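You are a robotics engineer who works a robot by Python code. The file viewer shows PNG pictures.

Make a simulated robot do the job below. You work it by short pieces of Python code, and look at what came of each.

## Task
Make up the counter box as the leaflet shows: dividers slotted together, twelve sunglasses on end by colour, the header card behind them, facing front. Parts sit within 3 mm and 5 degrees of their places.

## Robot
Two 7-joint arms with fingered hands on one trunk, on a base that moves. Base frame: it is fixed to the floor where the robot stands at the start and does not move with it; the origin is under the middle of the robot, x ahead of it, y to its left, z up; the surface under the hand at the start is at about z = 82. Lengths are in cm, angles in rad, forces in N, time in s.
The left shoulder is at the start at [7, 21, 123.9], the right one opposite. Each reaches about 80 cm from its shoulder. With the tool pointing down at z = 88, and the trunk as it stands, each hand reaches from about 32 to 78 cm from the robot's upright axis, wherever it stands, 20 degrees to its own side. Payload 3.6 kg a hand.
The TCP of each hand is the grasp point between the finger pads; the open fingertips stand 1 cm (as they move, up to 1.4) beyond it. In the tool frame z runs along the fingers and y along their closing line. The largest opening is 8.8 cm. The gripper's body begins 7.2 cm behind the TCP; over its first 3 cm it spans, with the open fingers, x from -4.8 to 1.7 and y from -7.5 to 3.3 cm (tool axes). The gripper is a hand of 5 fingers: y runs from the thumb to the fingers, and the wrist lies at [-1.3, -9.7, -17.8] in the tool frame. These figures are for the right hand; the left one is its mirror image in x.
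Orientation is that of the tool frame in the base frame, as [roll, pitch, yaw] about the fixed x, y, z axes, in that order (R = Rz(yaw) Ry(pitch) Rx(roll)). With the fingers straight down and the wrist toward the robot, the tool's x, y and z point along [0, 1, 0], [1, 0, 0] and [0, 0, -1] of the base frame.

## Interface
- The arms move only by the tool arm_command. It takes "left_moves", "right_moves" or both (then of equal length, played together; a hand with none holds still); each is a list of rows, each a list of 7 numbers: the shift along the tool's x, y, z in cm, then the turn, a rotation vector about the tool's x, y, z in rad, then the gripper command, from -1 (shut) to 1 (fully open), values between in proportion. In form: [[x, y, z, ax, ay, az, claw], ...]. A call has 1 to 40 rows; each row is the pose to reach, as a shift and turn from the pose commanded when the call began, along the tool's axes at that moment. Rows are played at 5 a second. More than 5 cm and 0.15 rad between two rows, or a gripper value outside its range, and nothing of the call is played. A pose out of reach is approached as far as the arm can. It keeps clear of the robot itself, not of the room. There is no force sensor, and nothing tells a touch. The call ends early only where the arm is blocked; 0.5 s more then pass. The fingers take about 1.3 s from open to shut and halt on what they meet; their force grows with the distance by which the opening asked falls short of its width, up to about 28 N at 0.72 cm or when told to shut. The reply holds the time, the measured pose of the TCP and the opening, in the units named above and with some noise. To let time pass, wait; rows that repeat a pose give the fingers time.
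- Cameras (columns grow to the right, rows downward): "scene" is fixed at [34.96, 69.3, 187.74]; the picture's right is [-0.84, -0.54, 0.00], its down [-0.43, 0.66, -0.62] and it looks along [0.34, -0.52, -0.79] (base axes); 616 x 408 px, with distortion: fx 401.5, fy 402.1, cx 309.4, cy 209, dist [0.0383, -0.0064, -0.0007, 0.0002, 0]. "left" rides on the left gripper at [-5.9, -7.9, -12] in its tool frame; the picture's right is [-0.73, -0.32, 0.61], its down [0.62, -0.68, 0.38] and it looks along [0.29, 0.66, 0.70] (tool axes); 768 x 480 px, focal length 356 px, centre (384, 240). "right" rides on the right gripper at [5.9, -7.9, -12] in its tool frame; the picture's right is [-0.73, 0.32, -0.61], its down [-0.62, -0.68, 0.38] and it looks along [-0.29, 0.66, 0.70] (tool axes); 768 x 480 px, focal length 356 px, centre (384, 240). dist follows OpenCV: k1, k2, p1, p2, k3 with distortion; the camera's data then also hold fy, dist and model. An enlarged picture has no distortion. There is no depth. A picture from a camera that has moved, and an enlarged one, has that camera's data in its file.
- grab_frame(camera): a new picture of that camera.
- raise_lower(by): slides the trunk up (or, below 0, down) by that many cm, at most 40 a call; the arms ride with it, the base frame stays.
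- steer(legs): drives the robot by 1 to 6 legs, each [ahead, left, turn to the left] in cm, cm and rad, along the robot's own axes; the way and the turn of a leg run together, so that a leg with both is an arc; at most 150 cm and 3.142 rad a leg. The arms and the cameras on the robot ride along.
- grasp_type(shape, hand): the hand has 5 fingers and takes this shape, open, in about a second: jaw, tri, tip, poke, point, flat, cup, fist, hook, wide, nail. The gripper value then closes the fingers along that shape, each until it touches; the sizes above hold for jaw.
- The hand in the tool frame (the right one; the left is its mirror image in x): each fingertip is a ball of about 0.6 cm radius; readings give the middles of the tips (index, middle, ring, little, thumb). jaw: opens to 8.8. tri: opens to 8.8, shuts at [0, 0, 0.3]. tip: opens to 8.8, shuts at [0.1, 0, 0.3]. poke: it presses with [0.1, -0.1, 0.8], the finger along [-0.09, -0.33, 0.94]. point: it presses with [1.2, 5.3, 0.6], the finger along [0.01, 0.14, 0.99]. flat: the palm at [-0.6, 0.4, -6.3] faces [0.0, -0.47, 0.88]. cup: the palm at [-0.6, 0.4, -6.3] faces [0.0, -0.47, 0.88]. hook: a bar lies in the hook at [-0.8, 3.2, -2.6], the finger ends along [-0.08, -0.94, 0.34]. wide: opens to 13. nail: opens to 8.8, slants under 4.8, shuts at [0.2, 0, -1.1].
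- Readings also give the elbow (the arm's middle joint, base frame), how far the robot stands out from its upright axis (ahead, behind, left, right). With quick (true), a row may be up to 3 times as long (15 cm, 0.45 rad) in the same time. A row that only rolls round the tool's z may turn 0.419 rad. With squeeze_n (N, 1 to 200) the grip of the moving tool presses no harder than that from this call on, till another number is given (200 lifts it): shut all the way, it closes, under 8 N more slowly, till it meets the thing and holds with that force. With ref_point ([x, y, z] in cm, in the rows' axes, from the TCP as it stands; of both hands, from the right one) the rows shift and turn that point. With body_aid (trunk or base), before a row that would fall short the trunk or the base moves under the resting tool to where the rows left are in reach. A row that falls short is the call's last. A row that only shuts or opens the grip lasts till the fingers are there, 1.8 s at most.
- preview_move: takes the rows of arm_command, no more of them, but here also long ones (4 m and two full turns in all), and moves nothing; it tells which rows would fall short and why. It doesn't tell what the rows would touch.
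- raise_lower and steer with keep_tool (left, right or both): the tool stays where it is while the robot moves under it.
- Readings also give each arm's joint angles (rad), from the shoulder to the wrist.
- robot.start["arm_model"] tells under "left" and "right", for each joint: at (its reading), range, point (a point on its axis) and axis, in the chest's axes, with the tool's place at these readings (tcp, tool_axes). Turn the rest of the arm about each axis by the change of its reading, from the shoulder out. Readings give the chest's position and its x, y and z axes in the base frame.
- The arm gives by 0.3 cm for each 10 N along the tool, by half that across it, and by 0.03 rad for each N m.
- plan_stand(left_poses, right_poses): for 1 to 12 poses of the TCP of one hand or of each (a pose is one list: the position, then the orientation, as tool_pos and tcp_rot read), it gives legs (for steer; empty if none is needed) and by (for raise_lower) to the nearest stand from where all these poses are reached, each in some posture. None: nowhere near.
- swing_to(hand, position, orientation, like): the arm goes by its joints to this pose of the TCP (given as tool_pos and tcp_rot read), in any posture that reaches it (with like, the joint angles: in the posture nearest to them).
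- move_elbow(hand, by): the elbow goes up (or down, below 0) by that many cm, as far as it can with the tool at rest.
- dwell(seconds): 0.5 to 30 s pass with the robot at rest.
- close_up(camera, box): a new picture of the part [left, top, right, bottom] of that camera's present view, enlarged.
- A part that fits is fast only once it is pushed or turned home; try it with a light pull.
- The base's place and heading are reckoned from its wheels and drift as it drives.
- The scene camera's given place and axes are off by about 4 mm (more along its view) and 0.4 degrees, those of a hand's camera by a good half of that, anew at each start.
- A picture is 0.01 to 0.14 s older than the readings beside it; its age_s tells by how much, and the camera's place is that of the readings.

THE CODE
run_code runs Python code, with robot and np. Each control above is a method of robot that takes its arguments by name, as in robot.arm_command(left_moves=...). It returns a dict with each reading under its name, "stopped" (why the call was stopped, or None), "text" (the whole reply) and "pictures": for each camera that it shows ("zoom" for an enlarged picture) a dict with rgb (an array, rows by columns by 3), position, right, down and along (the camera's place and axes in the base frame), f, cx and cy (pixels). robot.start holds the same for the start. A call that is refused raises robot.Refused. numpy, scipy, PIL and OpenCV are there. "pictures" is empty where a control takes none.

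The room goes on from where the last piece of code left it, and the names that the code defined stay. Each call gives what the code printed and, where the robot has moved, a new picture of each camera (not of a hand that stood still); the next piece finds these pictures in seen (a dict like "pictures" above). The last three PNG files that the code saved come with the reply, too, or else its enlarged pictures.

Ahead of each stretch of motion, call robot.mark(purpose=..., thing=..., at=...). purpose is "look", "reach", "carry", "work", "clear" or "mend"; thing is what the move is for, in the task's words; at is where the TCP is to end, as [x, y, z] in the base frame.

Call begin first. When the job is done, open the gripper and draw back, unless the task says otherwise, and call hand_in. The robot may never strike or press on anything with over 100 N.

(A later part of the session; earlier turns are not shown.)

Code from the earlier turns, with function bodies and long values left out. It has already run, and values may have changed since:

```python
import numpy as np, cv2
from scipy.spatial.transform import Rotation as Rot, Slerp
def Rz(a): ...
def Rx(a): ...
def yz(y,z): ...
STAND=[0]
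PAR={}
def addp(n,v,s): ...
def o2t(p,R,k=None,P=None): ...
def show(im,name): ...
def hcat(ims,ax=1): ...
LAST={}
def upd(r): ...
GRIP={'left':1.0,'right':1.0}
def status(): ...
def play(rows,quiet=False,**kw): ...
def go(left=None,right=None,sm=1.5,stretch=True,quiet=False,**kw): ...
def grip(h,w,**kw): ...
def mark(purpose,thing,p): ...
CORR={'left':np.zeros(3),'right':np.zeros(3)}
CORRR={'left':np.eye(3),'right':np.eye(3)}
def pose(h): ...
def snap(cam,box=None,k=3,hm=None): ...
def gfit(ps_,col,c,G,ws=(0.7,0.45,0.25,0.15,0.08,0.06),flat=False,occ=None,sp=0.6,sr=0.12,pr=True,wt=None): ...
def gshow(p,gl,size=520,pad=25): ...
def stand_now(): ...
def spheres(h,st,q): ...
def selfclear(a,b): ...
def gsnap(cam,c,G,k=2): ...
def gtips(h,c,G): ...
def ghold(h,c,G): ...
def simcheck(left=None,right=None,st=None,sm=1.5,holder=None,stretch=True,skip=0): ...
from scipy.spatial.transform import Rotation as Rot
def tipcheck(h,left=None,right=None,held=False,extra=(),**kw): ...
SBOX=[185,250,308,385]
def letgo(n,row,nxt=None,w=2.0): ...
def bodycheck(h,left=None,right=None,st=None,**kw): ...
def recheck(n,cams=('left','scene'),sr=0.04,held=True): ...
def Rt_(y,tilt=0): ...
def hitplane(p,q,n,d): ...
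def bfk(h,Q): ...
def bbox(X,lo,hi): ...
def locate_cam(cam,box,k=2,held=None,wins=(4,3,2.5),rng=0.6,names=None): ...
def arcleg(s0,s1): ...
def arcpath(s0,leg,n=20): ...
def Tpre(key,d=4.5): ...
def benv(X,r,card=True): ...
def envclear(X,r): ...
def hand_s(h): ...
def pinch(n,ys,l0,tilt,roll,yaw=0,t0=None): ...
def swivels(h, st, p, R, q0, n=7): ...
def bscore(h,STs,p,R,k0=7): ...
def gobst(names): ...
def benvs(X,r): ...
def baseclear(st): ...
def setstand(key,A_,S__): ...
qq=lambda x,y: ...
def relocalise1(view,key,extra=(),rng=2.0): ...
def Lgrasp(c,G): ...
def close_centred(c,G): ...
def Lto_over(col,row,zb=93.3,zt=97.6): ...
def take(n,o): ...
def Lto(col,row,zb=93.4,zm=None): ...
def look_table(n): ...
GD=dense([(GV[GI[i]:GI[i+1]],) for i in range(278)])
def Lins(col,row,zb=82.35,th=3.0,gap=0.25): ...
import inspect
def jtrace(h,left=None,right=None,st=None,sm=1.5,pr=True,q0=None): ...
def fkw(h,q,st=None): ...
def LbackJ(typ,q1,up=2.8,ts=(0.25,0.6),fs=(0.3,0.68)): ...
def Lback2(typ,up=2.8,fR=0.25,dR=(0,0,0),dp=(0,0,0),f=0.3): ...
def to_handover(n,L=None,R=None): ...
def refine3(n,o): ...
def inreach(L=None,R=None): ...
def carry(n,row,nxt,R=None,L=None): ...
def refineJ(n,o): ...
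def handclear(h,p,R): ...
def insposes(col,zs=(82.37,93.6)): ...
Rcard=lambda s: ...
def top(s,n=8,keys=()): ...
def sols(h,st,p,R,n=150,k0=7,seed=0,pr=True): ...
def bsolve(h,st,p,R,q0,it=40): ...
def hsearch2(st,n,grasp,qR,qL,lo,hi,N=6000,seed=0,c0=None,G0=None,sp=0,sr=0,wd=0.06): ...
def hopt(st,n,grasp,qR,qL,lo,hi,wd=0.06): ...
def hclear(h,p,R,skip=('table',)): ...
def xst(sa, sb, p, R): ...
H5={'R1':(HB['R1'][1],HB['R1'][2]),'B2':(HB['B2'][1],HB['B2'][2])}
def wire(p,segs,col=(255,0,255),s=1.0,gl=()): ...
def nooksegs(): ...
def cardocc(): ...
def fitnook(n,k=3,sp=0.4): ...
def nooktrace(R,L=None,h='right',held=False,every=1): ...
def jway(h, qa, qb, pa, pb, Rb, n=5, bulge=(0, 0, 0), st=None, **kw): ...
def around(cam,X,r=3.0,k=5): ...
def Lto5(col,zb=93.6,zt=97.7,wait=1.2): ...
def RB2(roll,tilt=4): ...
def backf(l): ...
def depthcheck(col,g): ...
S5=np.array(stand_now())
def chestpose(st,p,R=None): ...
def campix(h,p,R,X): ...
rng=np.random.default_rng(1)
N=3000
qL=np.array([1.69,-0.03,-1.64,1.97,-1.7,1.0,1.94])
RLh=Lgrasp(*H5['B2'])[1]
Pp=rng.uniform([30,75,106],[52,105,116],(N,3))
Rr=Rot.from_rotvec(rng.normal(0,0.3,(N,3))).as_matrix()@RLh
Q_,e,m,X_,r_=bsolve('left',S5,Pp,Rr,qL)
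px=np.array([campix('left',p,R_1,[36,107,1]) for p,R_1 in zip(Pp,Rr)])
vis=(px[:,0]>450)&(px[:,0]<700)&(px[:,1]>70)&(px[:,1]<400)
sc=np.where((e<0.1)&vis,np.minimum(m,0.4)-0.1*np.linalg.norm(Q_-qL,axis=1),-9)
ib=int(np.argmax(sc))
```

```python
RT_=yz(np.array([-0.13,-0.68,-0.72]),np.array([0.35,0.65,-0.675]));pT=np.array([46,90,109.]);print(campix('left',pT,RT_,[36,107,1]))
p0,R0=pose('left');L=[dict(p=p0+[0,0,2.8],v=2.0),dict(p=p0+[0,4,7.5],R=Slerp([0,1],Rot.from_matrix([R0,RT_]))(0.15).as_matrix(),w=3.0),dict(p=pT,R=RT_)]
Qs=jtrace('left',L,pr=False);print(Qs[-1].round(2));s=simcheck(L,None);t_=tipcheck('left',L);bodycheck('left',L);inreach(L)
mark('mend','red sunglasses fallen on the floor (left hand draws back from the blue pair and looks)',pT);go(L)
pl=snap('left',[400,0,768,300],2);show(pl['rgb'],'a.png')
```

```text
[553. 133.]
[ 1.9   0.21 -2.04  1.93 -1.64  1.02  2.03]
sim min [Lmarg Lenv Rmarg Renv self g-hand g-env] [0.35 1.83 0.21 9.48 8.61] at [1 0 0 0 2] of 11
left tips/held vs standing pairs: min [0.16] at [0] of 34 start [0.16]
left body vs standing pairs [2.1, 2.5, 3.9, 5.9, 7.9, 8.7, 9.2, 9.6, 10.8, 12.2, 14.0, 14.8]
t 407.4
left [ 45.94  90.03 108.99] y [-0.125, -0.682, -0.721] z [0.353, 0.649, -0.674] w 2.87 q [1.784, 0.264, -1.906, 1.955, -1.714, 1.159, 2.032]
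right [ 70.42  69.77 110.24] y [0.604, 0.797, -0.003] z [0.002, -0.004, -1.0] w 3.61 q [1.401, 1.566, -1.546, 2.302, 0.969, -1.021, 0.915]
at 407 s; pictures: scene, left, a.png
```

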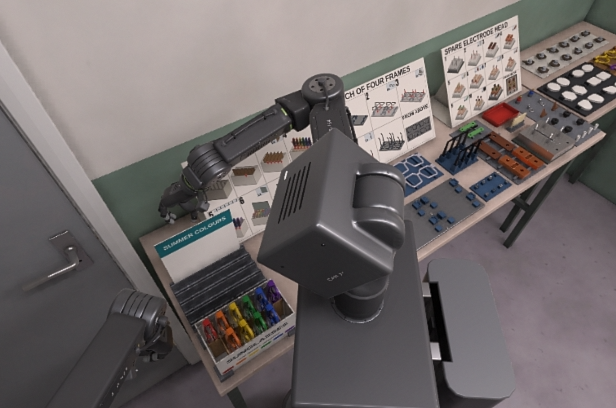

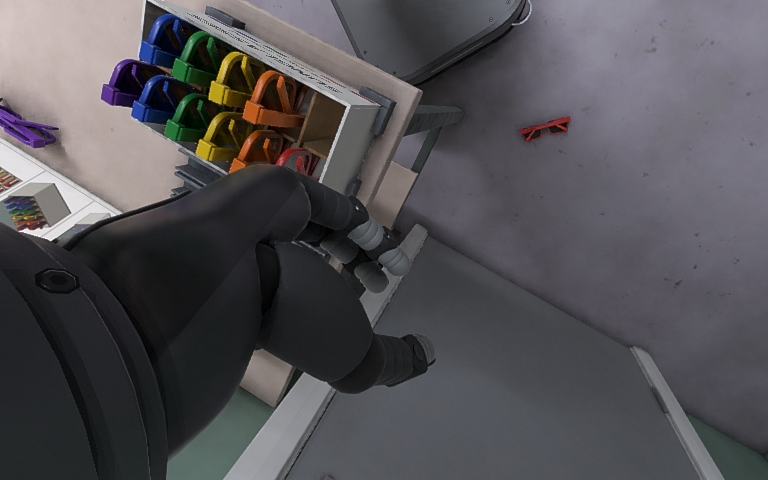

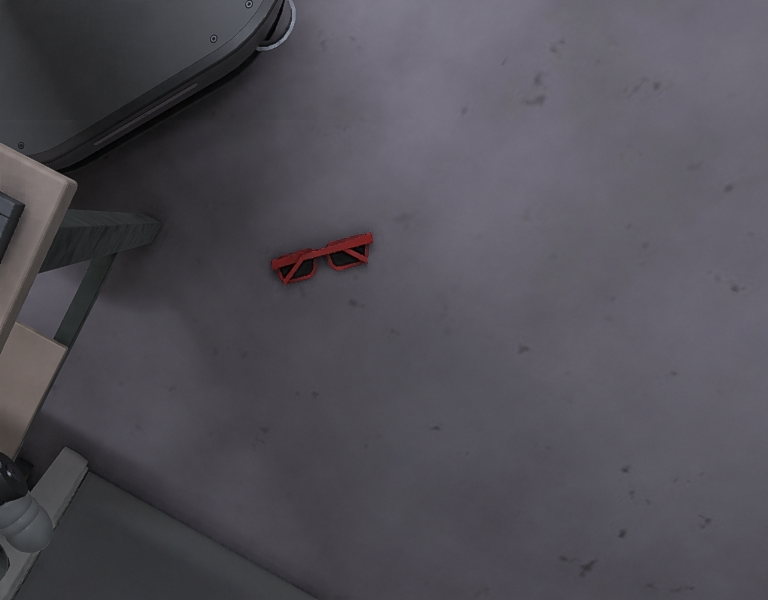

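```python
p_,imb=locate_cam('left',[90,0,420,220],3)
pz=snap('left',[505,100,590,155],6);pz['hm']='half';print(pz['rgb'].shape)
a=hitplane(pl,np.array([273,262.]),[0,0,1],1.0);b=hitplane(pl,np.array([373,236.]),[0,0,1],1.0);d=hitplane(pl,np.array([327,276.]),[0,0,1],0.5);print(a,b,d,np.linalg.norm(a-b))
f=np.array([0,0,-1.]);l=(b-a)*[1,1,0];l/=np.linalg.norm(l);t=np.cross(f,l)
if t@((a+b)/2-d)<0: l=-l;t=-t
G=np.c_[f,l,t];c=(a+b)/2*[1,1,0]-3.6*t
c,G,_=gfit([pz],'R',c,G,sp=1.0,sr=0.05,ws=(1.0,0.7,0.45,0.25,0.15,0.1));print(c.round(2),G.round(2));FL=(c,G)
ims=[recheck('B2',held=False),recheck('G1',held=False)]
show(hcat([gshow(pz,[(c,G)],600),imb]),'a.png');show(hcat(ims),'b.png')
```

```text
left box edges 12 rms 0.57 corr [ 0.03 -0.03  0.08] [ 0.02 -0.16  0.07]
(480, 768, 3)
[40.  98.3  1. ] [ 30.7 108.5   1. ] [ 38.2 106.3   0.5] 13.803260484392812
gfit [('left', '165/260', 0.062)] moved [-0.07, -0.7, 1.65] [-7.0, -1.6, 0.1] sd [0.01, 0.03, 0.24] [0.4, 0.5, 0.1]
[ 37.97 105.     1.5 ] [[ 0.03  0.67 -0.74]
 [-0.12 -0.73 -0.67]
 [-0.99  0.11  0.06]]
gfit [('left', '73/143', 0.049), ('scene', '83/227', 0.058)] moved [-0.2, 0.05, -0.02] [0.6, 3.2, -0.3] sd [0.03, 0.02, 0.01] [0.2, 0.3, 0.3]
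B2 centre [-3.54 -5.59 89.2 ] low part u -5.63..-1.38 v -7.08..-4.51 zmin 82.19 rot [-1.9 -0.3 -2.9]
gfit [('left', '91/182', 0.048), ('scene', '104/238', 0.057)] moved [-0.06, -0.03, -0.12] [-0.2, 2.0, -0.2] sd [0.03, 0.01, 0.02] [0.1, 0.3, 0.3]
G1 centre [-3.38 -2.03 89.2 ] low part u -5.37..-1.02 v -3.35..-0.86 zmin 82.21 rot [-0.6 -2.3 -2.1]
at 407 s; pictures: a.png, b.png
```

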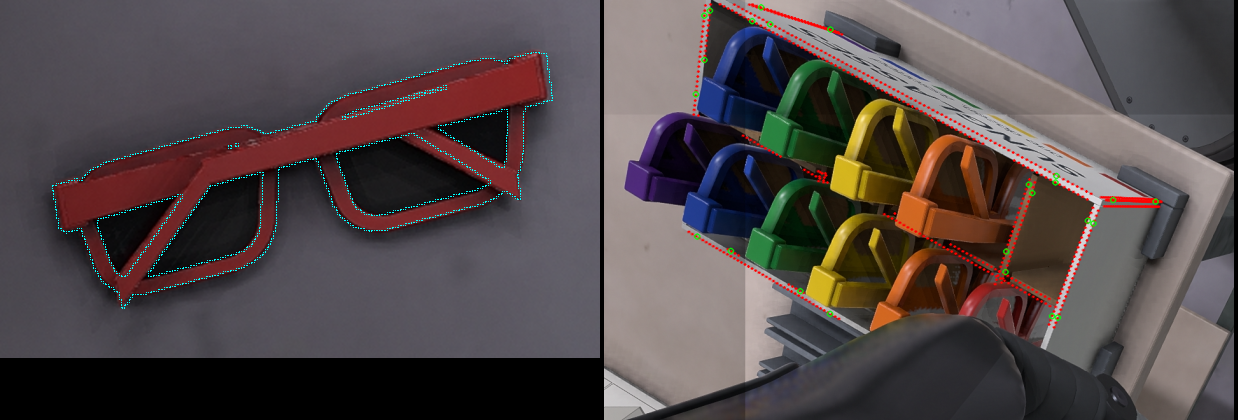

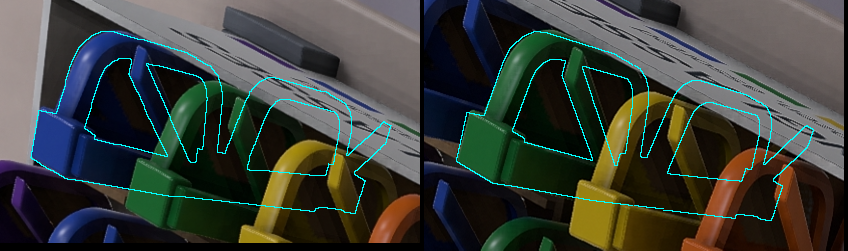

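```python
def floorpt(h,p,y,z,px,zz=0):
    R=yz(np.array(y,float),np.array(z,float));sx=1 if h=='right' else -1;cp=np.array(p)+R@[5.9*sx,-7.9,-12];ax=np.array([[-0.73,0.32,-0.61],[-0.62,-0.68,0.38],[-0.29,0.66,0.70]]) if h=='right' else np.array([[-0.73,-0.32,0.61],[0.62,-0.68,0.38],[0.29,0.66,0.70]])
    d=R@(ax.T@np.r_[(np.array(px)-[384,240])/356,1]);return (cp+d*(zz-cp[2])/d[2]).round(0)
a_=('right',[60.16,70.76,106.86],[-0.461,-0.651,-0.603],[-0.523,0.748,-0.408])
for nm,px in(('basket',(512,103)),('basket',(548,60)),('stool',(560,30)),('table leg',(65,285)),('table leg',(217,315)),('table leg',(155,372)),('chest',(252,372)),('chest',(323,312))): print(nm,floorpt(*a_,px))
a_=('left',[44.57,53.14,114.32],[-0.693,-0.239,-0.68],[0.716,-0.339,-0.61])
for nm,px in(('basket',(168,45)),('basket',(172,5)),('stool',(182,85)),('stool',(175,122))): print(nm,floorpt(*a_,px))
c,G=FL;l=G[:,1]*[1,1,0];l/=np.linalg.norm(l);Gf=np.c_[[0,0,-1.],l,np.cross([0,0,-1.],l)];cf=np.array([38.0,105.4,0]);FL=(cf,Gf)
m=(np.abs(GD[:,1])<1.2);print('middle part f/t');
for f0 in np.arange(-2.2,0.01,0.3):
    k=m&(np.abs(GD[:,0]-f0)<0.15)
    if k.any(): print(round(f0,1),GD[k,2].min().round(2),GD[k,2].max().round(2),k.sum())
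```

```text
basket [-106.  -28.    0.]
basket [-97. -54.   0.]
stool [-84. -61.   0.]
table leg [ -1. 170.   0.]
table leg [-72. 170.   0.]
table leg [-73. 217.   0.]
chest [-149.  216.    0.]
chest [-151.  148.    0.]
basket [-90. -51.   0.]
basket [-91. -32.   0.]
stool [-79. -63.   0.]
stool [-79. -87.   0.]
middle part f/t
-2.2 2.86 3.72 28
-1.9 2.86 3.73 15
-1.6 2.86 3.72 38
-1.3 2.86 3.73 34
-0.7 0.46 4.1 72
-0.4 0.46 4.1 75
-0.1 0.46 4.1 109
at 407 s; pictures: none, as the robot has not moved
```

```python
def floorgrasp(c,G,f0=-1.65,tilt=0):
    y=-G[:,2];z=G[:,0];R=np.c_[np.cross(y,z),y,z];R=R@Rx(tilt);return c+G@[f0,0.0,3.29]-0.3*R[:,2],R
pF,RF=floorgrasp(*FL);print(pF.round(2),RF[:,1].round(2),RF[:,2].round(2))
def tab2d(X,r): return (bbox(X[...,:2],[39,-200],[95,81.6])-r).min(-1)
S5=np.array(stand_now());qRn=np.array(LAST['right_joint angles']);qLn=np.array(LAST['left_joint angles']);res=[]
for hd in(15,25,35,45,53):
  for ax,ay in((40,-22),(45,-22),(48,-15),(45,-30),(50,-22)):
    for zc in(47,52):
        o_=pF[:2]-(Rz(hd)@[ax,ay,0])[:2];st=np.array([o_[0],o_[1],hd,zc]);so=sols('right',st,pF,RF,n=30,pr=False);so=[s_ for s_ in so if s_[0][2]<-0.5 and s_[0][4]>0]
        if not so: continue
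        cl=[tab2d(*spheres('right',st,s_[0])) for s_ in so];XL=spheres('left',st,qLn)
        res.append((np.linalg.norm(o_-S5[:2]).round(0),st.round(0).tolist(),(ax,ay),round(min(cl),1),round(max(s_[1] for s_ in so),2),round(tab2d(*XL),1),round(selfclear(XL,spheres('right',st,so[0][0])),1),so[0][0].round(2).tolist()))
for r_ in sorted(res):
    if r_[3]>5: print(*r_)
```

```text
[ 35.58 103.17   1.95] [0.74 0.68 0.  ] [ 0.  0. -1.]
59.0 [-15.0, 104.0, 25.0, 47.0] (45, -22) 5.9 0.5 35.8 14.5 [1.2, 0.97, -2.07, 1.86, 0.19, -0.62, 1.47]
59.0 [-15.0, 104.0, 25.0, 52.0] (45, -22) 5.9 0.5 35.8 17.4 [1.09, 0.88, -2.07, 1.69, 0.04, -0.55, 1.61]
60.0 [-19.0, 102.0, 25.0, 47.0] (50, -22) 8.0 0.55 36.1 13.9 [0.29, 0.73, -0.68, 1.68, 0.54, -0.86, 0.36]
60.0 [-19.0, 102.0, 25.0, 52.0] (50, -22) 8.3 0.67 36.1 17.0 [0.25, 0.63, -0.66, 1.51, 0.5, -0.74, 0.27]
60.0 [-18.0, 102.0, 35.0, 47.0] (45, -30) 6.6 0.5 42.6 19.3 [1.2, 1.12, -2.07, 1.82, 0.17, -0.56, 1.53]
60.0 [-15.0, 105.0, 15.0, 47.0] (48, -15) 7.7 0.5 30.2 9.9 [1.24, 0.77, -2.07, 1.74, 0.33, -0.56, 1.32]
60.0 [-15.0, 105.0, 15.0, 52.0] (48, -15) 8.1 0.5 30.2 12.7 [1.13, 0.69, -2.07, 1.57, 0.19, -0.49, 1.43]
65.0 [-9.0, 114.0, 15.0, 47.0] (40, -22) 7.6 0.5 36.6 17.5 [1.15, 1.08, -2.07, 1.98, 0.09, -0.54, 1.34]
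66.0 [-14.0, 113.0, 15.0, 47.0] (45, -22) 8.9 0.5 36.7 16.0 [1.22, 0.99, -2.07, 1.82, 0.26, -0.46, 1.25]
66.0 [-14.0, 113.0, 15.0, 52.0] (45, -22) 7.0 0.5 36.7 18.5 [1.1, 0.89, -2.07, 1.66, 0.07, -0.4, 1.44]
67.0 [-18.0, 111.0, 15.0, 47.0] (50, -22) 10.1 0.57 37.5 15.3 [0.28, 0.71, -0.62, 1.64, 0.72, -0.84, 0.03]
67.0 [-18.0, 111.0, 15.0, 52.0] (50, -22) 10.3 0.69 37.5 18.5 [0.27, 0.64, -0.64, 1.47, 0.72, -0.72, -0.06]
67.0 [-18.0, 111.0, 25.0, 47.0] (45, -30) 9.3 0.5 43.8 20.8 [1.21, 1.13, -2.07, 1.78, 0.24, -0.4, 1.32]
67.0 [-18.0, 111.0, 25.0, 52.0] (45, -30) 8.3 0.05 43.8 23.7 [1.33, 0.92, -2.44, 1.61, 2.81, 0.38, -1.04]
74.0 [-16.0, 121.0, 15.0, 47.0] (45, -30) 11.1 0.5 44.7 22.5 [1.22, 1.14, -2.07, 1.73, 0.45, -0.25, 0.98]
74.0 [-16.0, 121.0, 15.0, 52.0] (45, -30) 11.0 0.8 44.7 25.2 [0.08, 0.84, -0.53, 1.56, 0.93, -0.62, -0.21]
at 407 s; pictures: none, as the robot has not moved
```

```python
S7=np.array([-19,103,23,S5[3]]);leg=arcleg(S5,S7);print(leg)
for st_ in arcpath(S5,leg,14): print(st_.round(1),round(baseclear(st_),1),round(envclear(*spheres('left',st_,qLn)),1),round(envclear(*spheres('right',st_,qRn)),1))
```

```text
[0.2603040712675078, 61.43354410843065, -0.5271980036333043]
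[ 14.8  57.8  51.  132. ] 3.9 16.6 9.8
[ 11.5  60.6  48.9 132. ] 4.3 18.0 10.8
[  8.2  63.6  46.7 132. ] 4.8 19.3 12.4
[  5.1  66.6  44.6 132. ] 5.5 20.9 14.3
[  2.1  69.8  42.4 132. ] 6.3 22.8 16.4
[ -0.8  73.1  40.3 132. ] 7.8 24.9 15.9
[ -3.5  76.6  38.1 132. ] 9.9 27.1 15.8
[ -6.2  80.1  35.9 132. ] 12.4 29.3 16.0
[ -8.7  83.7  33.8 132. ] 15.3 31.6 16.3
[-11.   87.4  31.6 132. ] 17.8 34.0 16.8
[-13.2  91.2  29.5 132. ] 20.4 36.4 17.8
[-15.3  95.   27.3 132. ] 23.2 39.0 19.2
[-17.2  99.   25.2 132. ] 26.1 41.5 21.0
[-19. 103.  23. 132.] 29.1 44.1 22.5
at 407 s; pictures: none, as the robot has not moved
```

```python
mark('mend','red sunglasses on the floor',xst(S5,S7,*pose('right'))[0])
r=robot.steer(legs=[leg]);print(r['stopped'],[k for k in r if k not in LAST or k=='cut short']);upd(r)
addp('st6',PAR['st5'].copy(),np.array([3,3,.04]));STAND[0]=6
for h in('left','right'): CORR[h][:]=0;CORRR[h]=np.eye(3)
print(np.round(stand_now(),2));status()
for h in('left','right'): print(h,campix(h,*pose(h),pF))
```

```text
None ['pictures']
[-18.62 102.82  22.6  131.99]
left [ 22.85 118.72 108.9 ] y [-0.457, -0.524, -0.719] z [0.632, 0.377, -0.677] w 2.87 q [1.784, 0.265, -1.908, 1.957, -1.714, 1.159, 2.033]
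right [ 33.71  88.64 110.25] y [0.925, 0.379, -0.002] z [0.0, -0.004, -1.0] w 3.61 q [1.401, 1.566, -1.546, 2.304, 0.969, -1.021, 0.916]
left [439. 178.]
right [ 99. 359.]
at 411 s; pictures: scene, right, left
```

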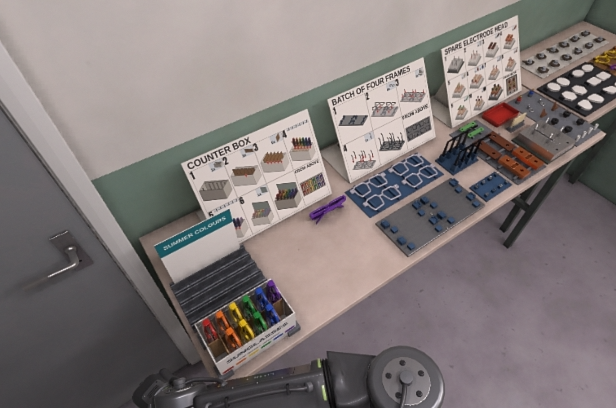

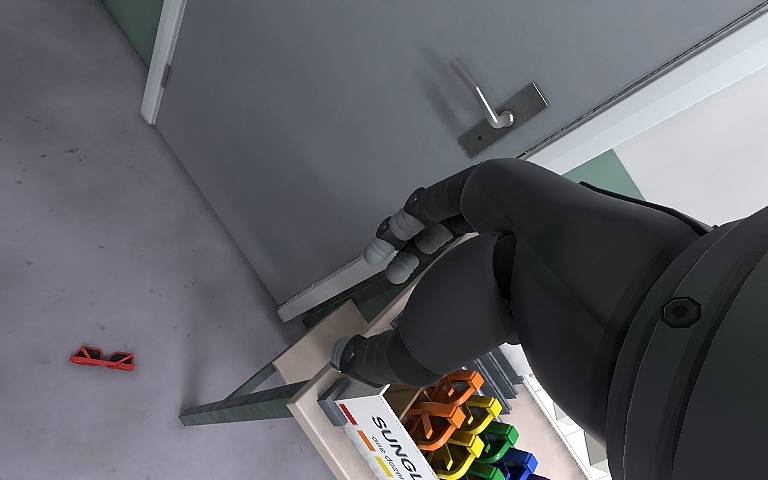

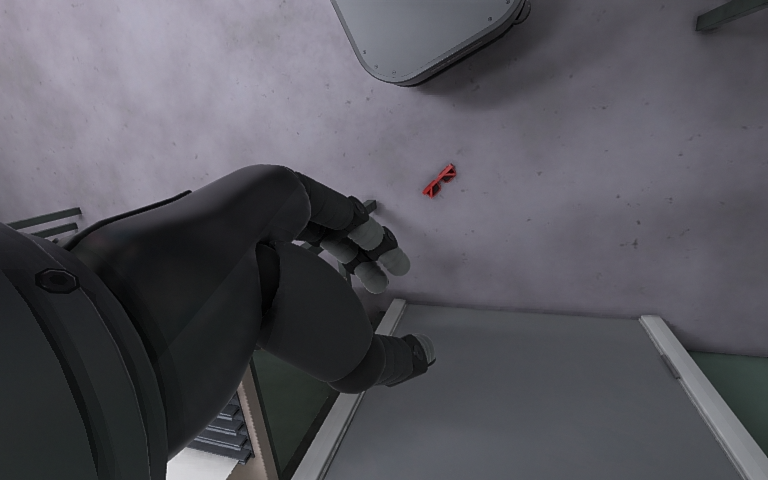

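```python
PS_free=snap('scene',SBOX,6)
S7=np.array(stand_now());R=[dict(p=pF+[0,0,80+13],R=RF,w=3.0)];Qs=jtrace('right',None,R,pr=False);print(Qs[-1].round(2));s=simcheck(None,R);inreach(None,R)
print('2d table clearance',tab2d(*spheres('right',S7,Qs[-1])))
mark('mend','red sunglasses on the floor',pF);go(None,R)
S7=np.array(stand_now());XR=spheres('right',S7,np.array(LAST['right_joint angles']));XL=spheres('left',S7,np.array(LAST['left_joint angles']));print(S7.round(1),tab2d(*XR),tab2d(*XL),'lowest',(XR[0][:,2]-XR[1]).min(),(XL[0][:,2]-XL[1]).min(),LAST['trunk travel left (down, up)'])
print('elbows',XR[0][2].round(0),XL[0][2].round(0))
```

```text
[ 0.88  1.   -1.34  1.88  0.67 -0.83  0.76]
sim min [Lmarg Lenv Rmarg Renv self g-hand g-env] [ 0.25 43.59  0.23 19.8   8.82] at [0 0 0 2 6] of 7
2d table clearance 8.987989238893483
t 413.3
left [ 22.78 118.64 108.97] y [-0.458, -0.522, -0.72] z [0.632, 0.378, -0.676] w 2.87 q [1.787, 0.265, -1.904, 1.958, -1.712, 1.162, 2.035]
right [ 35.61 103.19  95.01] y [0.735, 0.678, -0.004] z [-0.003, -0.002, -1.0] w 3.01 q [1.178, 1.011, -1.705, 1.894, 0.661, -0.733, 0.935]
[-18.6 102.7  22.6 131.9] 8.265103786205923 34.938581125937226 lowest 96.67892469835361 107.55222468339998 [-85.6, 8.4]
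elbows [ 21.  70. 124.] [  5. 141. 138.]
at 413 s; pictures: scene, right, 1404_zoom.png, 1405_zoom.png, 1406_zoom.png
```

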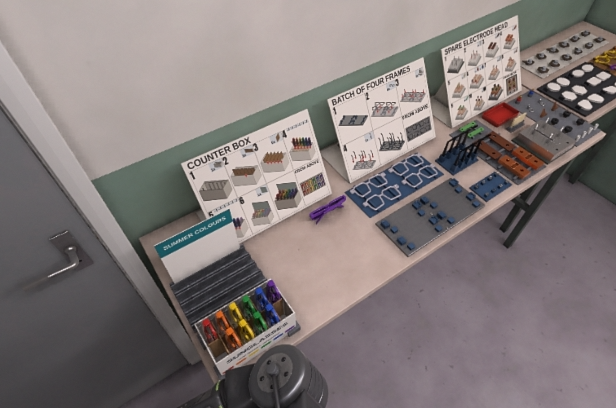

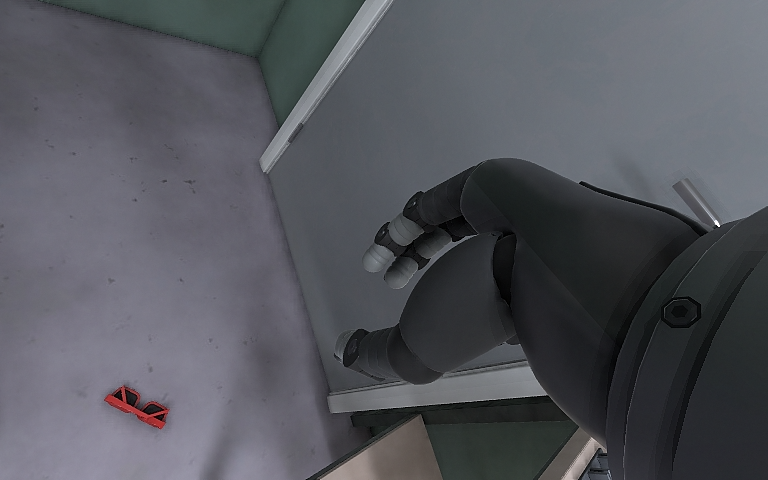

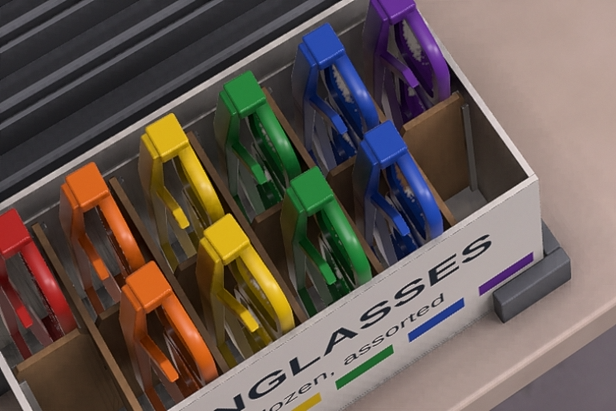

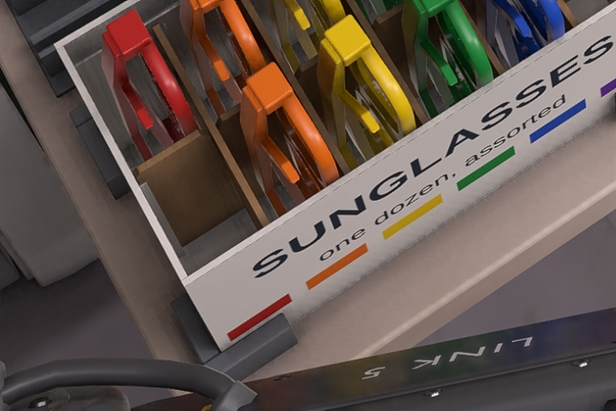

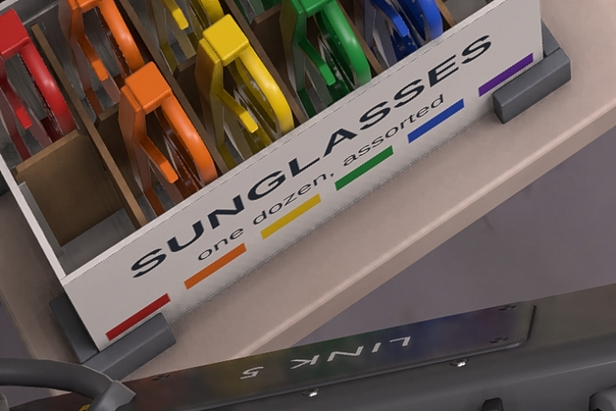

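```python
for k in range(2):
    r=robot.raise_lower(by=-40);upd(r);print(r['stopped'],LAST['chest position'],LAST['clock'])
    if r['stopped']: break
status()
pr=gsnap('right',*FL,2);pr['hm']='half';pl=gsnap('left',*FL,4);pl['hm']='half'
c1,G1,_=gfit([pr],'R',*FL,sp=1.0,sr=0.03,ws=(1.2,0.8,0.45,0.25,0.15,0.08,0.06));print(c1.round(2),G1.round(3))
c2,G2,_=gfit([pl],'R',c1,G1,sp=1.0,sr=0.03,ws=(0.8,0.45,0.25,0.15,0.08,0.06));print(c2.round(2),G2.round(3))
show(hcat([gshow(pr,[(c1,G1)],520),gshow(pl,[(c2,G2)],520)]),'a.png')
```

```text
None [20.28, 101.06, 92.21] 418.5
None [20.25, 100.93, 52.18] 423.9
left [ 22.69 118.69  28.91] y [-0.457, -0.524, -0.718] z [0.631, 0.378, -0.678] w 2.87 q [1.784, 0.264, -1.908, 1.951, -1.714, 1.157, 2.03]
right [ 35.57 103.27  15.2 ] y [0.735, 0.678, -0.003] z [-0.002, -0.002, -1.0] w 3.01 q [1.171, 1.004, -1.7, 1.881, 0.661, -0.73, 0.932]
gfit [('right', '170/260', 0.047)] moved [0.51, -0.87, 0.28] [-0.4, 1.7, 0.7] sd [0.02, 0.01, 0.06] [0.4, 0.5, 0.2]
[ 38.45 104.55   0.21] [[-0.03  0.69 -0.73]
 [-0.01 -0.73 -0.69]
 [-1.   -0.01  0.03]]
no match
[ 38.45 104.55   0.21] [[-0.03  0.69 -0.73]
 [-0.01 -0.73 -0.69]
 [-1.   -0.01  0.03]]
at 424 s; pictures: scene, right, left, a.png
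```

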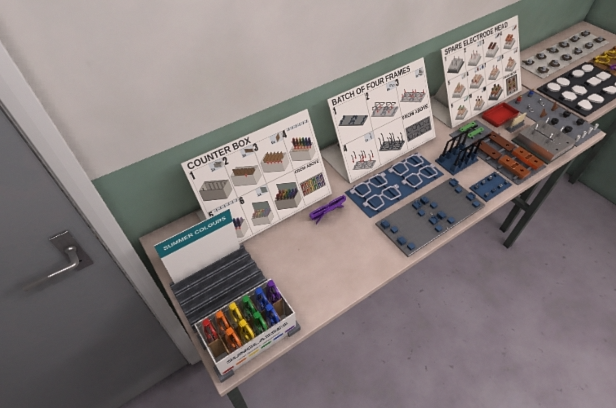

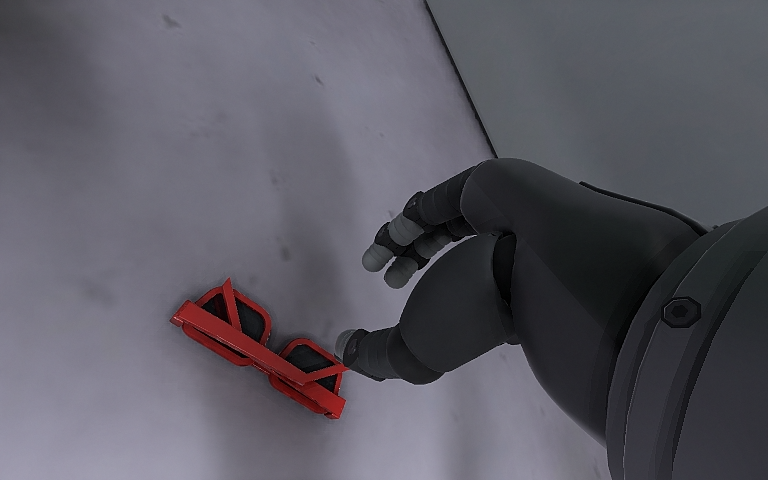

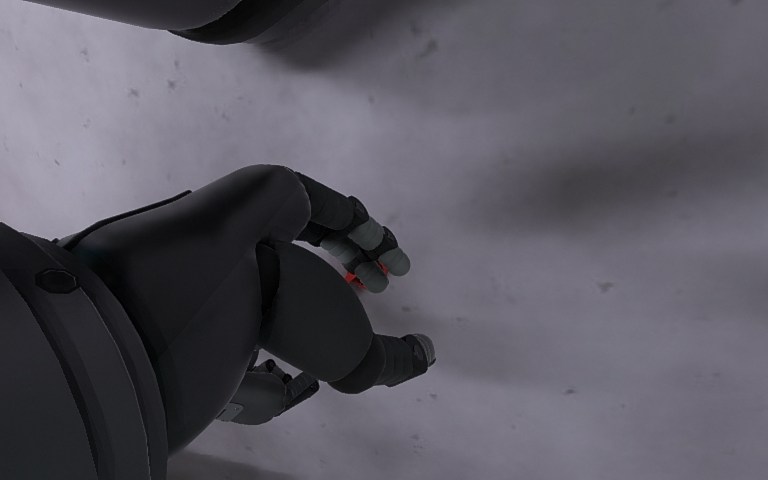

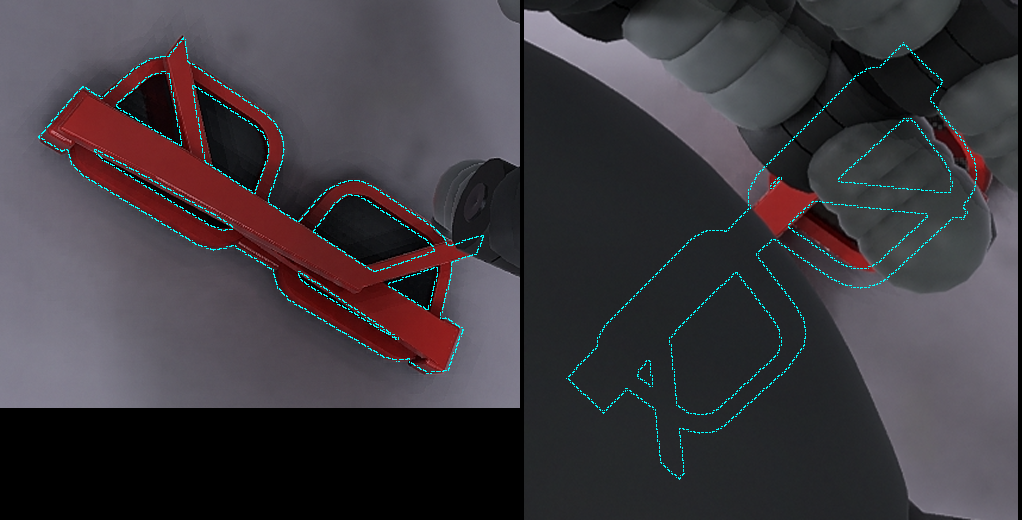

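```python
def flatF(c,G,z=0.05):
    mid=c+G@[-1,0,2.5];l=G[:,1]*[1,1,0];l/=np.linalg.norm(l);Gf=np.c_[[0,0,-1.],l,np.cross([0,0,-1.],l)];cf=mid-Gf@[-1,0,2.5];cf[2]=z;return cf,Gf
FL=flatF(c1,G1);pF,RF=floorgrasp(*FL);print(pF.round(2))
R=[dict(p=pF+[0,0,5],R=RF),dict(p=pF+[0,0,2.5],v=1.5)];Qs=jtrace('right',None,R+[dict(p=pF)],pr=False);print(Qs[-1].round(2));inreach(None,R+[dict(p=pF)]);go(None,R)
pr=gsnap('right',*FL,2);pr['hm']='half';c1,G1,_=gfit([pr],'R',*FL,sp=0.4,sr=0.01,ws=(0.45,0.25,0.15,0.08,0.06));print(c1.round(2),G1.round(3),gtips('right',c1,G1).round(2).tolist());show(gshow(pr,[(c1,G1)],600),'a.png')
```

```text
[ 36.09 102.3    2.  ]
[ 0.64  0.8  -1.3   1.48  0.53 -0.55  0.67]
t 426.3
left [ 22.68 118.74  29.  ] y [-0.457, -0.524, -0.718] z [0.631, 0.378, -0.678] w 2.87 q [1.782, 0.264, -1.909, 1.951, -1.716, 1.157, 2.03]
right [ 36.12 102.26   4.28] y [0.729, 0.684, 0.002] z [-0.0, 0.003, -1.0] w 3.01 q [0.935, 0.874, -1.674, 1.576, 0.457, -0.508, 0.991]
gfit [('right', '187/260', 0.038)] moved [0.04, 0.05, -0.16] [-0.5, 0.5, 0.2] sd [0.02, 0.02, 0.04] [0.3, 0.3, 0.2]
[ 38.51 104.61  -0.14] [[-0.01  0.69 -0.73]
 [-0.01 -0.73 -0.69]
 [-1.    0.    0.01]] [[-4.03, -0.67, 1.25], [-4.1, 0.79, 1.29], [-4.03, 0.11, 5.64]]
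at 426 s; pictures: scene, right, a.png
```

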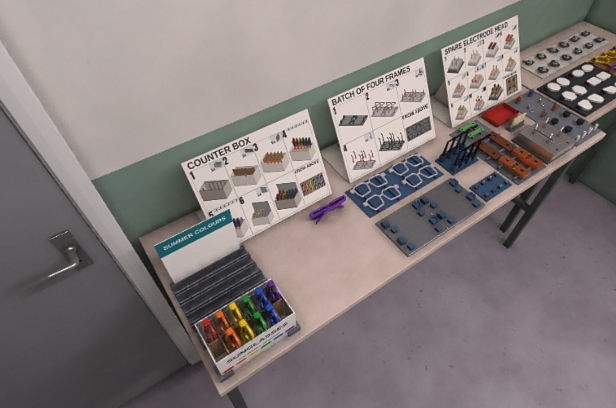

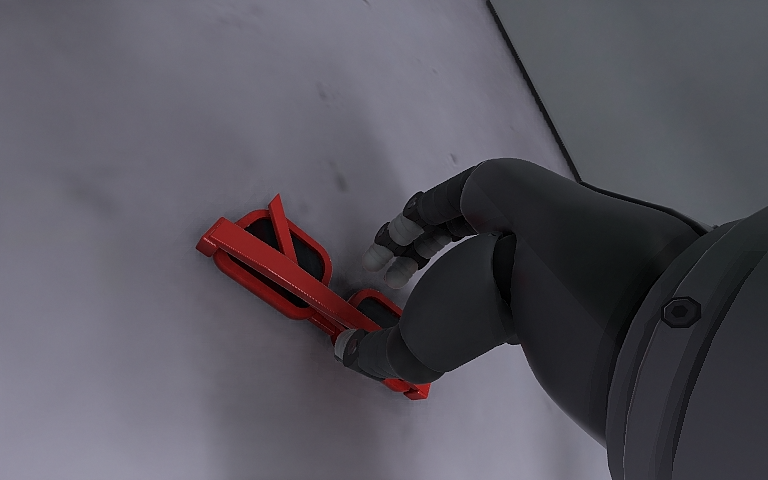

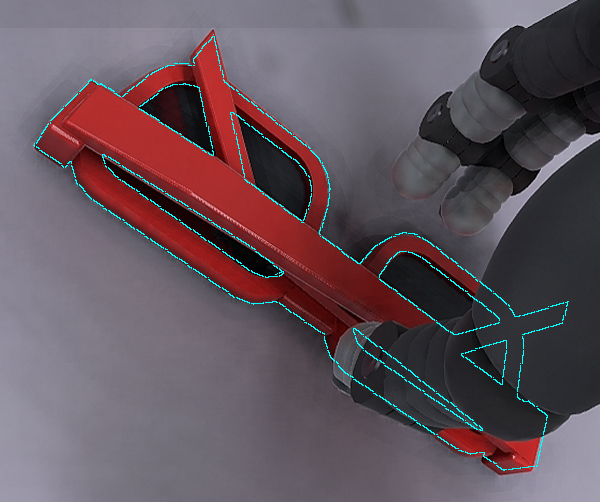

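```python
p0,R0=pose('right');go(None,[dict(p=p0+[0,0,-2.43]-0.12*G1[:,2],v=0.9)],quiet=True)
FL=flatF(c1,G1,-0.1);print(gtips('right',*FL).round(2).tolist())
grip('right',0,squeeze_n=10,quiet=True);print(LAST['right_width'],LAST['right_fingertips'])
pr=gsnap('right',*FL,2);pr['hm']='shut';c1,G1,_=gfit([pr],'R',*FL,sp=0.3,sr=0.05,ws=(0.45,0.25,0.15,0.08,0.06));print(c1.round(2),gtips('right',c1,G1).round(2).tolist());ghold('right',c1,G1);show(gshow(pr,[(c1,G1)],600),'a.png')
```

```text
[[-2.93, -0.56, 1.01], [-2.97, 0.77, 1.02], [-2.67, 0.09, 5.03]]
0.88 [[0.74, 1.04, 0.42], [-0.79, 0.73, 0.29], [-2.11, -0.61, -4.68], [-2.98, -0.75, -5.2], [0.04, -1.36, 0.28]]
gfit [('right', '205/260', 0.033)] moved [-0.29, -0.21, 0.21] [0.2, 0.5, -0.1] sd [0.02, 0.01, 0.03] [0.3, 0.5, 0.2]
[ 38.23 104.41   0.1 ] [[-2.77, -0.72, 1.17], [-2.9, 0.81, 1.48], [-2.84, -0.03, 3.57]]
at 430 s; pictures: scene, right, a.png
```

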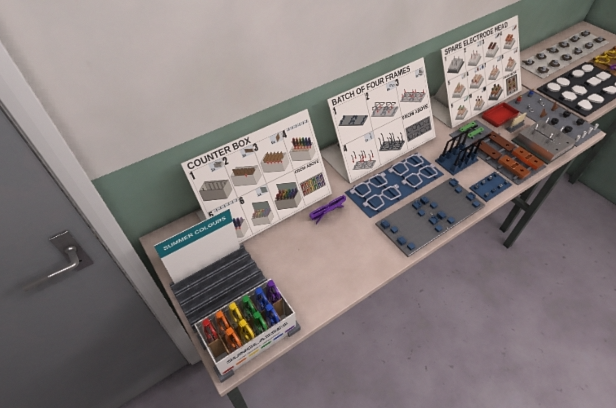

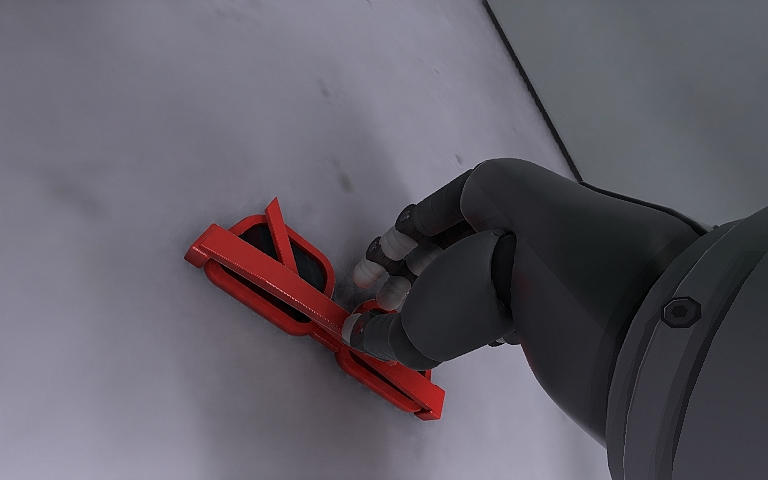

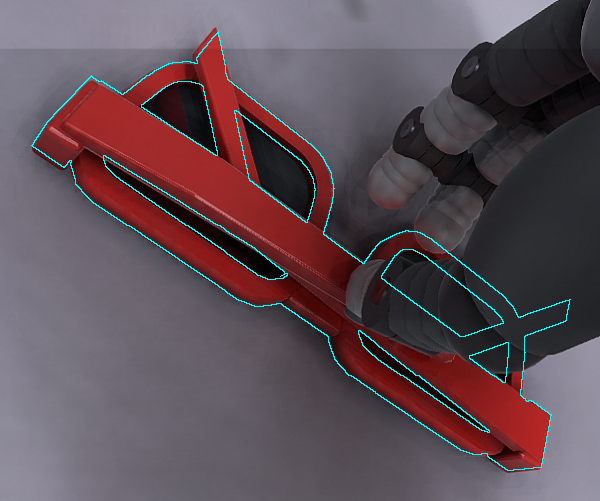

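```python
status();print(p0,LAST['stopped'],LAST['right_tool_pos'],LAST['chest position']);print(LAST.get('text','')[:200])
for dz in(0.3,0.6,1.3,2.0):
    r=robot.preview_move(right_moves=[[0,0,dz,0,0,0,GRIP['right']]]);print(dz,r['text'][:400])
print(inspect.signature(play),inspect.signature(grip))
```

```text
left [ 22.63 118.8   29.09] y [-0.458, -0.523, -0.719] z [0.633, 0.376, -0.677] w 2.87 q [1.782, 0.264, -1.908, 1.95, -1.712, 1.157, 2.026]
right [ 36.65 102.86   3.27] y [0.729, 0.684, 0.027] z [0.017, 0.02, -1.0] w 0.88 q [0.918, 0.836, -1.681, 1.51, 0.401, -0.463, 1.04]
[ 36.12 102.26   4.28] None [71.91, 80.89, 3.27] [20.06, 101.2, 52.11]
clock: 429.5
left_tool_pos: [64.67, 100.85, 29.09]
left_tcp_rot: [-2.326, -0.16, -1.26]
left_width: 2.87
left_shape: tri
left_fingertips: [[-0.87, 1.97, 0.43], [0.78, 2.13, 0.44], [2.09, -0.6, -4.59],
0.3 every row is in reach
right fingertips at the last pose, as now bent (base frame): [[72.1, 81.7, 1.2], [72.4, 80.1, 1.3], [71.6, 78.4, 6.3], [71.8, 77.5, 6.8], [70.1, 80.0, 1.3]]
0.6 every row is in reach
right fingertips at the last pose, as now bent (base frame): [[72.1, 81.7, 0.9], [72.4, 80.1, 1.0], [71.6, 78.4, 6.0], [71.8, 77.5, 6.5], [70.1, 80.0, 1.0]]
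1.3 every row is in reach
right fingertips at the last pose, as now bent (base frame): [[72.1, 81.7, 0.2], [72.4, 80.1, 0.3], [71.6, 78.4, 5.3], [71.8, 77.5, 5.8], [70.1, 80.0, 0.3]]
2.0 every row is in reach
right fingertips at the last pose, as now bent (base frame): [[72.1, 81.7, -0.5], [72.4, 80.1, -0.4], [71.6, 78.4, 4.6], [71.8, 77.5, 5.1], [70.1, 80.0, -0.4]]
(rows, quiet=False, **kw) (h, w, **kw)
at 430 s; pictures: scene
```

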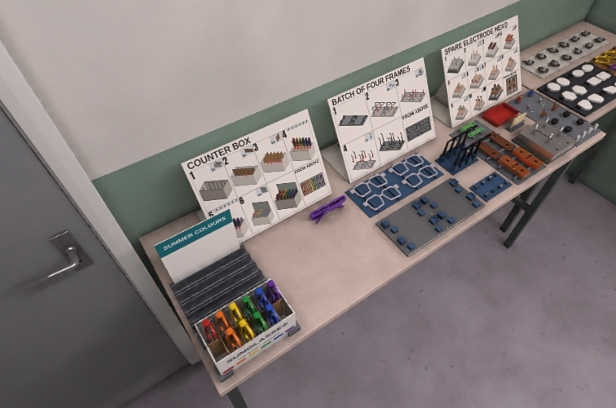

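```python
print(o2t(np.array(LAST['right_elbow']),np.eye(3))[0],LAST['chest axes'],LAST['stands out'])
st=np.array(stand_now());XR=spheres('right',st,np.array(LAST['right_joint angles']));print(np.c_[XR[0][:9],(XR[0][:9]-[st[0],st[1],0])@Rz(st[2])].round(1))
pl=snap('left',[0,0,768,480],1);ps=snap('scene',[130,300,400,408],3);show(pl['rgb'],'a.png');show(ps['rgb'],'b.png')
```

```text
[20.04 73.45 37.99] [[0.9998, 0.0207, 0.0004], [-0.0207, 0.9998, -0.0003], [-0.0005, 0.0003, 1.0]] [55.8, 26.7, 32.6, 48.7]
[[  7.5  79.8  45.1  15.6 -31.5  45.1]
 [ 13.6  76.7  41.6  20.1 -36.7  41.6]
 [ 19.8  73.6  38.1  24.6 -41.9  38.1]
 [ 21.8  77.9  34.6  28.1 -38.8  34.6]
 [ 23.8  82.1  31.2  31.6 -35.6  31.2]
 [ 25.8  86.4  27.7  35.1 -32.4  27.7]
 [ 27.9  90.6  24.3  38.6 -29.3  24.3]
 [ 29.9  94.9  20.8  42.1 -26.1  20.8]
 [ 32.4  97.3  16.5  45.3 -24.9  16.5]]
at 430 s; pictures: a.png, b.png
```

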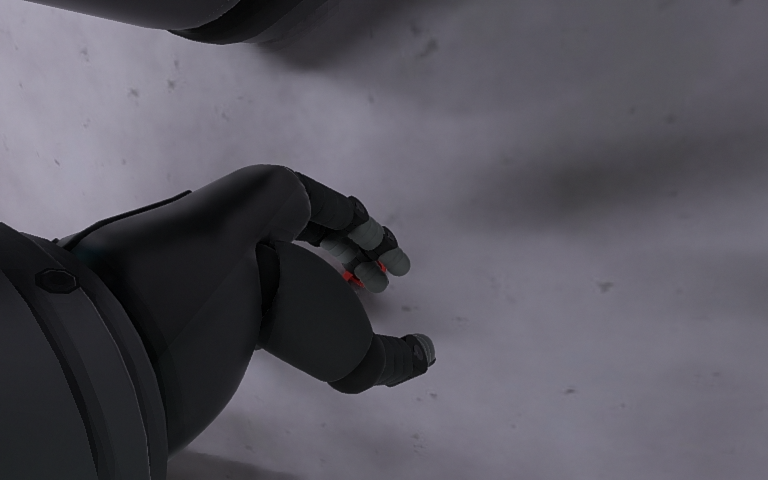

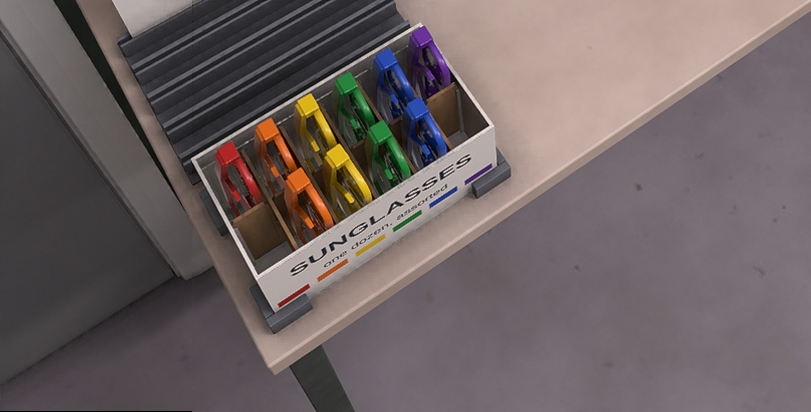

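```python
mark('mend','red sunglasses on the floor (lift off and open wider)',pose('right')[0]+[0,0,1.2])
g0=GRIP['right'];gw=2*6.2/8.8-1;print(g0,gw)
play({'right':np.array([[0,0,-1.5,0,0,0,g0],[0,0,-2.4,0,0,0,g0],[0,0,-2.7,0,0,0,gw],[0,0,-2.7,0,0,0,gw]])});print(GRIP)
pr=gsnap('right',c1,G1,2);pr['hm']='half';c1,G1,_=gfit([pr],'R',*flatF(c1,G1,0),sp=0.3,sr=0.02,ws=(0.45,0.25,0.15,0.08,0.06));print(c1.round(2),G1.round(3),gtips('right',c1,G1).round(2).tolist());show(gshow(pr,[(c1,G1)],600),'a.png')
for l in(1.5,2,2.5,3,3.5,4,4.5):
    k=np.abs(GD[:,1]-l)<0.15;print(l,GD[k&(GD[:,0]>-0.8),2].min().round(2),GD[k&(GD[:,0]>-0.8),2].max().round(2),GD[k&(GD[:,0]<-0.8),2].min().round(2))
```

```text
-1.0 0.40909090909090895
t 431.0
left [ 22.66 118.79  29.05] y [-0.459, -0.523, -0.718] z [0.631, 0.378, -0.678] w 2.87 q [1.785, 0.264, -1.906, 1.951, -1.712, 1.159, 2.028]
right [ 36.23 102.4    4.57] y [0.73, 0.684, 0.001] z [0.001, -0.0, -1.0] w 6.07 q [0.96, 0.874, -1.698, 1.583, 0.461, -0.51, 1.004]
{'left': -0.3181818181818183, 'right': 0.40909090909090895}
gfit [('right', '179/260', 0.029)] moved [-0.39, -0.37, -0.01] [-1.3, 0.4, 1.1] sd [0.02, 0.01, 0.04] [0.4, 0.4, 0.2]
[ 37.81 104.04  -0.06] [[-0.01  0.7  -0.71]
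 [-0.02 -0.71 -0.7 ]
 [-1.    0.01  0.02]] [[-4.33, -0.49, -1.4], [-4.24, 0.85, -1.24], [-4.23, 0.02, 6.09]]
1.5 0.18 4.2 2.86
2 -0.0 4.2 2.84
2.5 -0.0 4.2 2.83
3 -0.0 4.2 2.77
3.5 -0.0 4.2 2.28
4 -0.0 4.2 1.79
4.5 -0.0 4.2 1.3
at 431 s; pictures: scene, right, a.png
```

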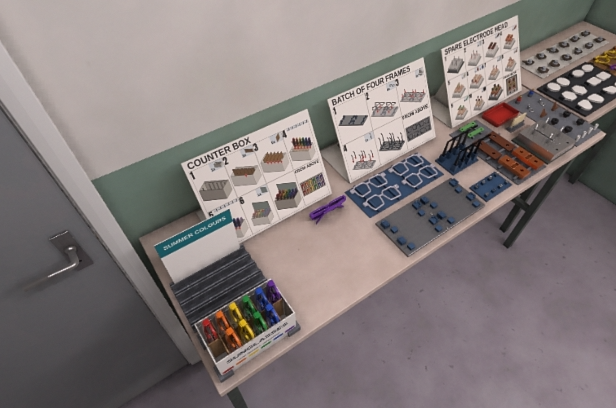

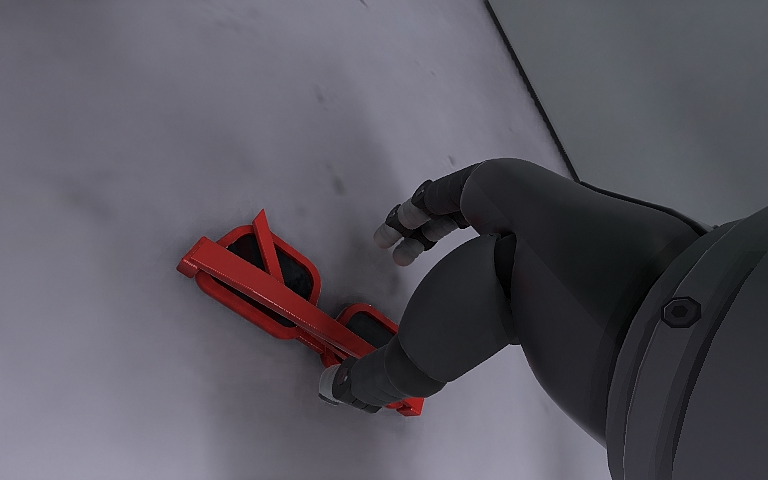

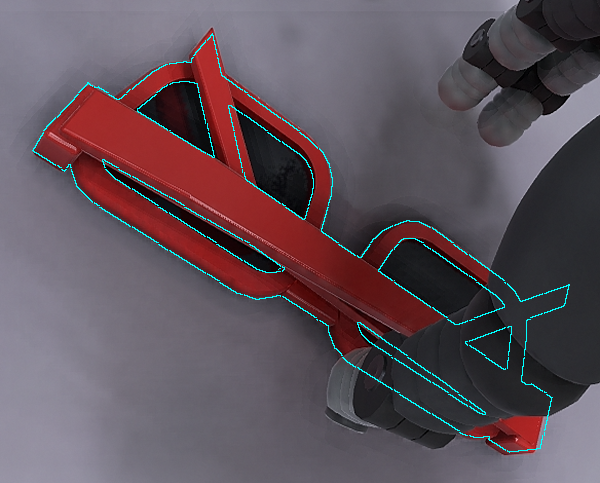

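```python
FL=flatF(c1,G1,-0.05);c,G=FL;p0,R0=pose('right');y=-G[:,2];z=G[:,0];RF=np.c_[np.cross(y,z),y,z];pF=c+G@[-0.85,2.55,2.1]-0.3*RF[:,2];print(pF)
mark('mend','red sunglasses on the floor',pF)
go(None,[dict(p=pF+[0,0,2.6],R=RF,v=1.5),dict(p=pF+[0,0,0.8],v=1.0),dict(p=pF,v=0.5)])
pr=gsnap('right',*FL,2);pr['hm']='half';c1,G1,_=gfit([pr],'R',*FL,sp=0.2,sr=0.02,ws=(0.45,0.25,0.15,0.08,0.06));print(c1.round(2),gtips('right',c1,G1).round(2).tolist());show(gshow(pr,[(c1,G1)],600),'a.png')
```

```text
[ 38.1  100.77   1.1 ]
t 432.9
left [ 22.67 118.61  29.07] y [-0.459, -0.523, -0.718] z [0.631, 0.378, -0.678] w 2.87 q [1.785, 0.264, -1.908, 1.951, -1.712, 1.159, 2.028]
right [ 38.2 100.8   1.1] y [0.715, 0.699, 0.004] z [-0.001, 0.006, -1.0] w 6.12 q [0.937, 0.822, -1.733, 1.388, 0.524, -0.349, 0.923]
gfit [('right', '182/260', 0.029)] moved [0.1, 0.02, -0.01] [0.8, -0.7, -0.1] sd [0.02, 0.02, 0.04] [0.4, 0.5, 0.3]
[ 37.93 104.1   -0.01] [[-0.77, 1.85, -1.66], [-0.69, 3.2, -1.53], [-0.94, 2.53, 5.82]]
at 433 s; pictures: scene, right, a.png
```

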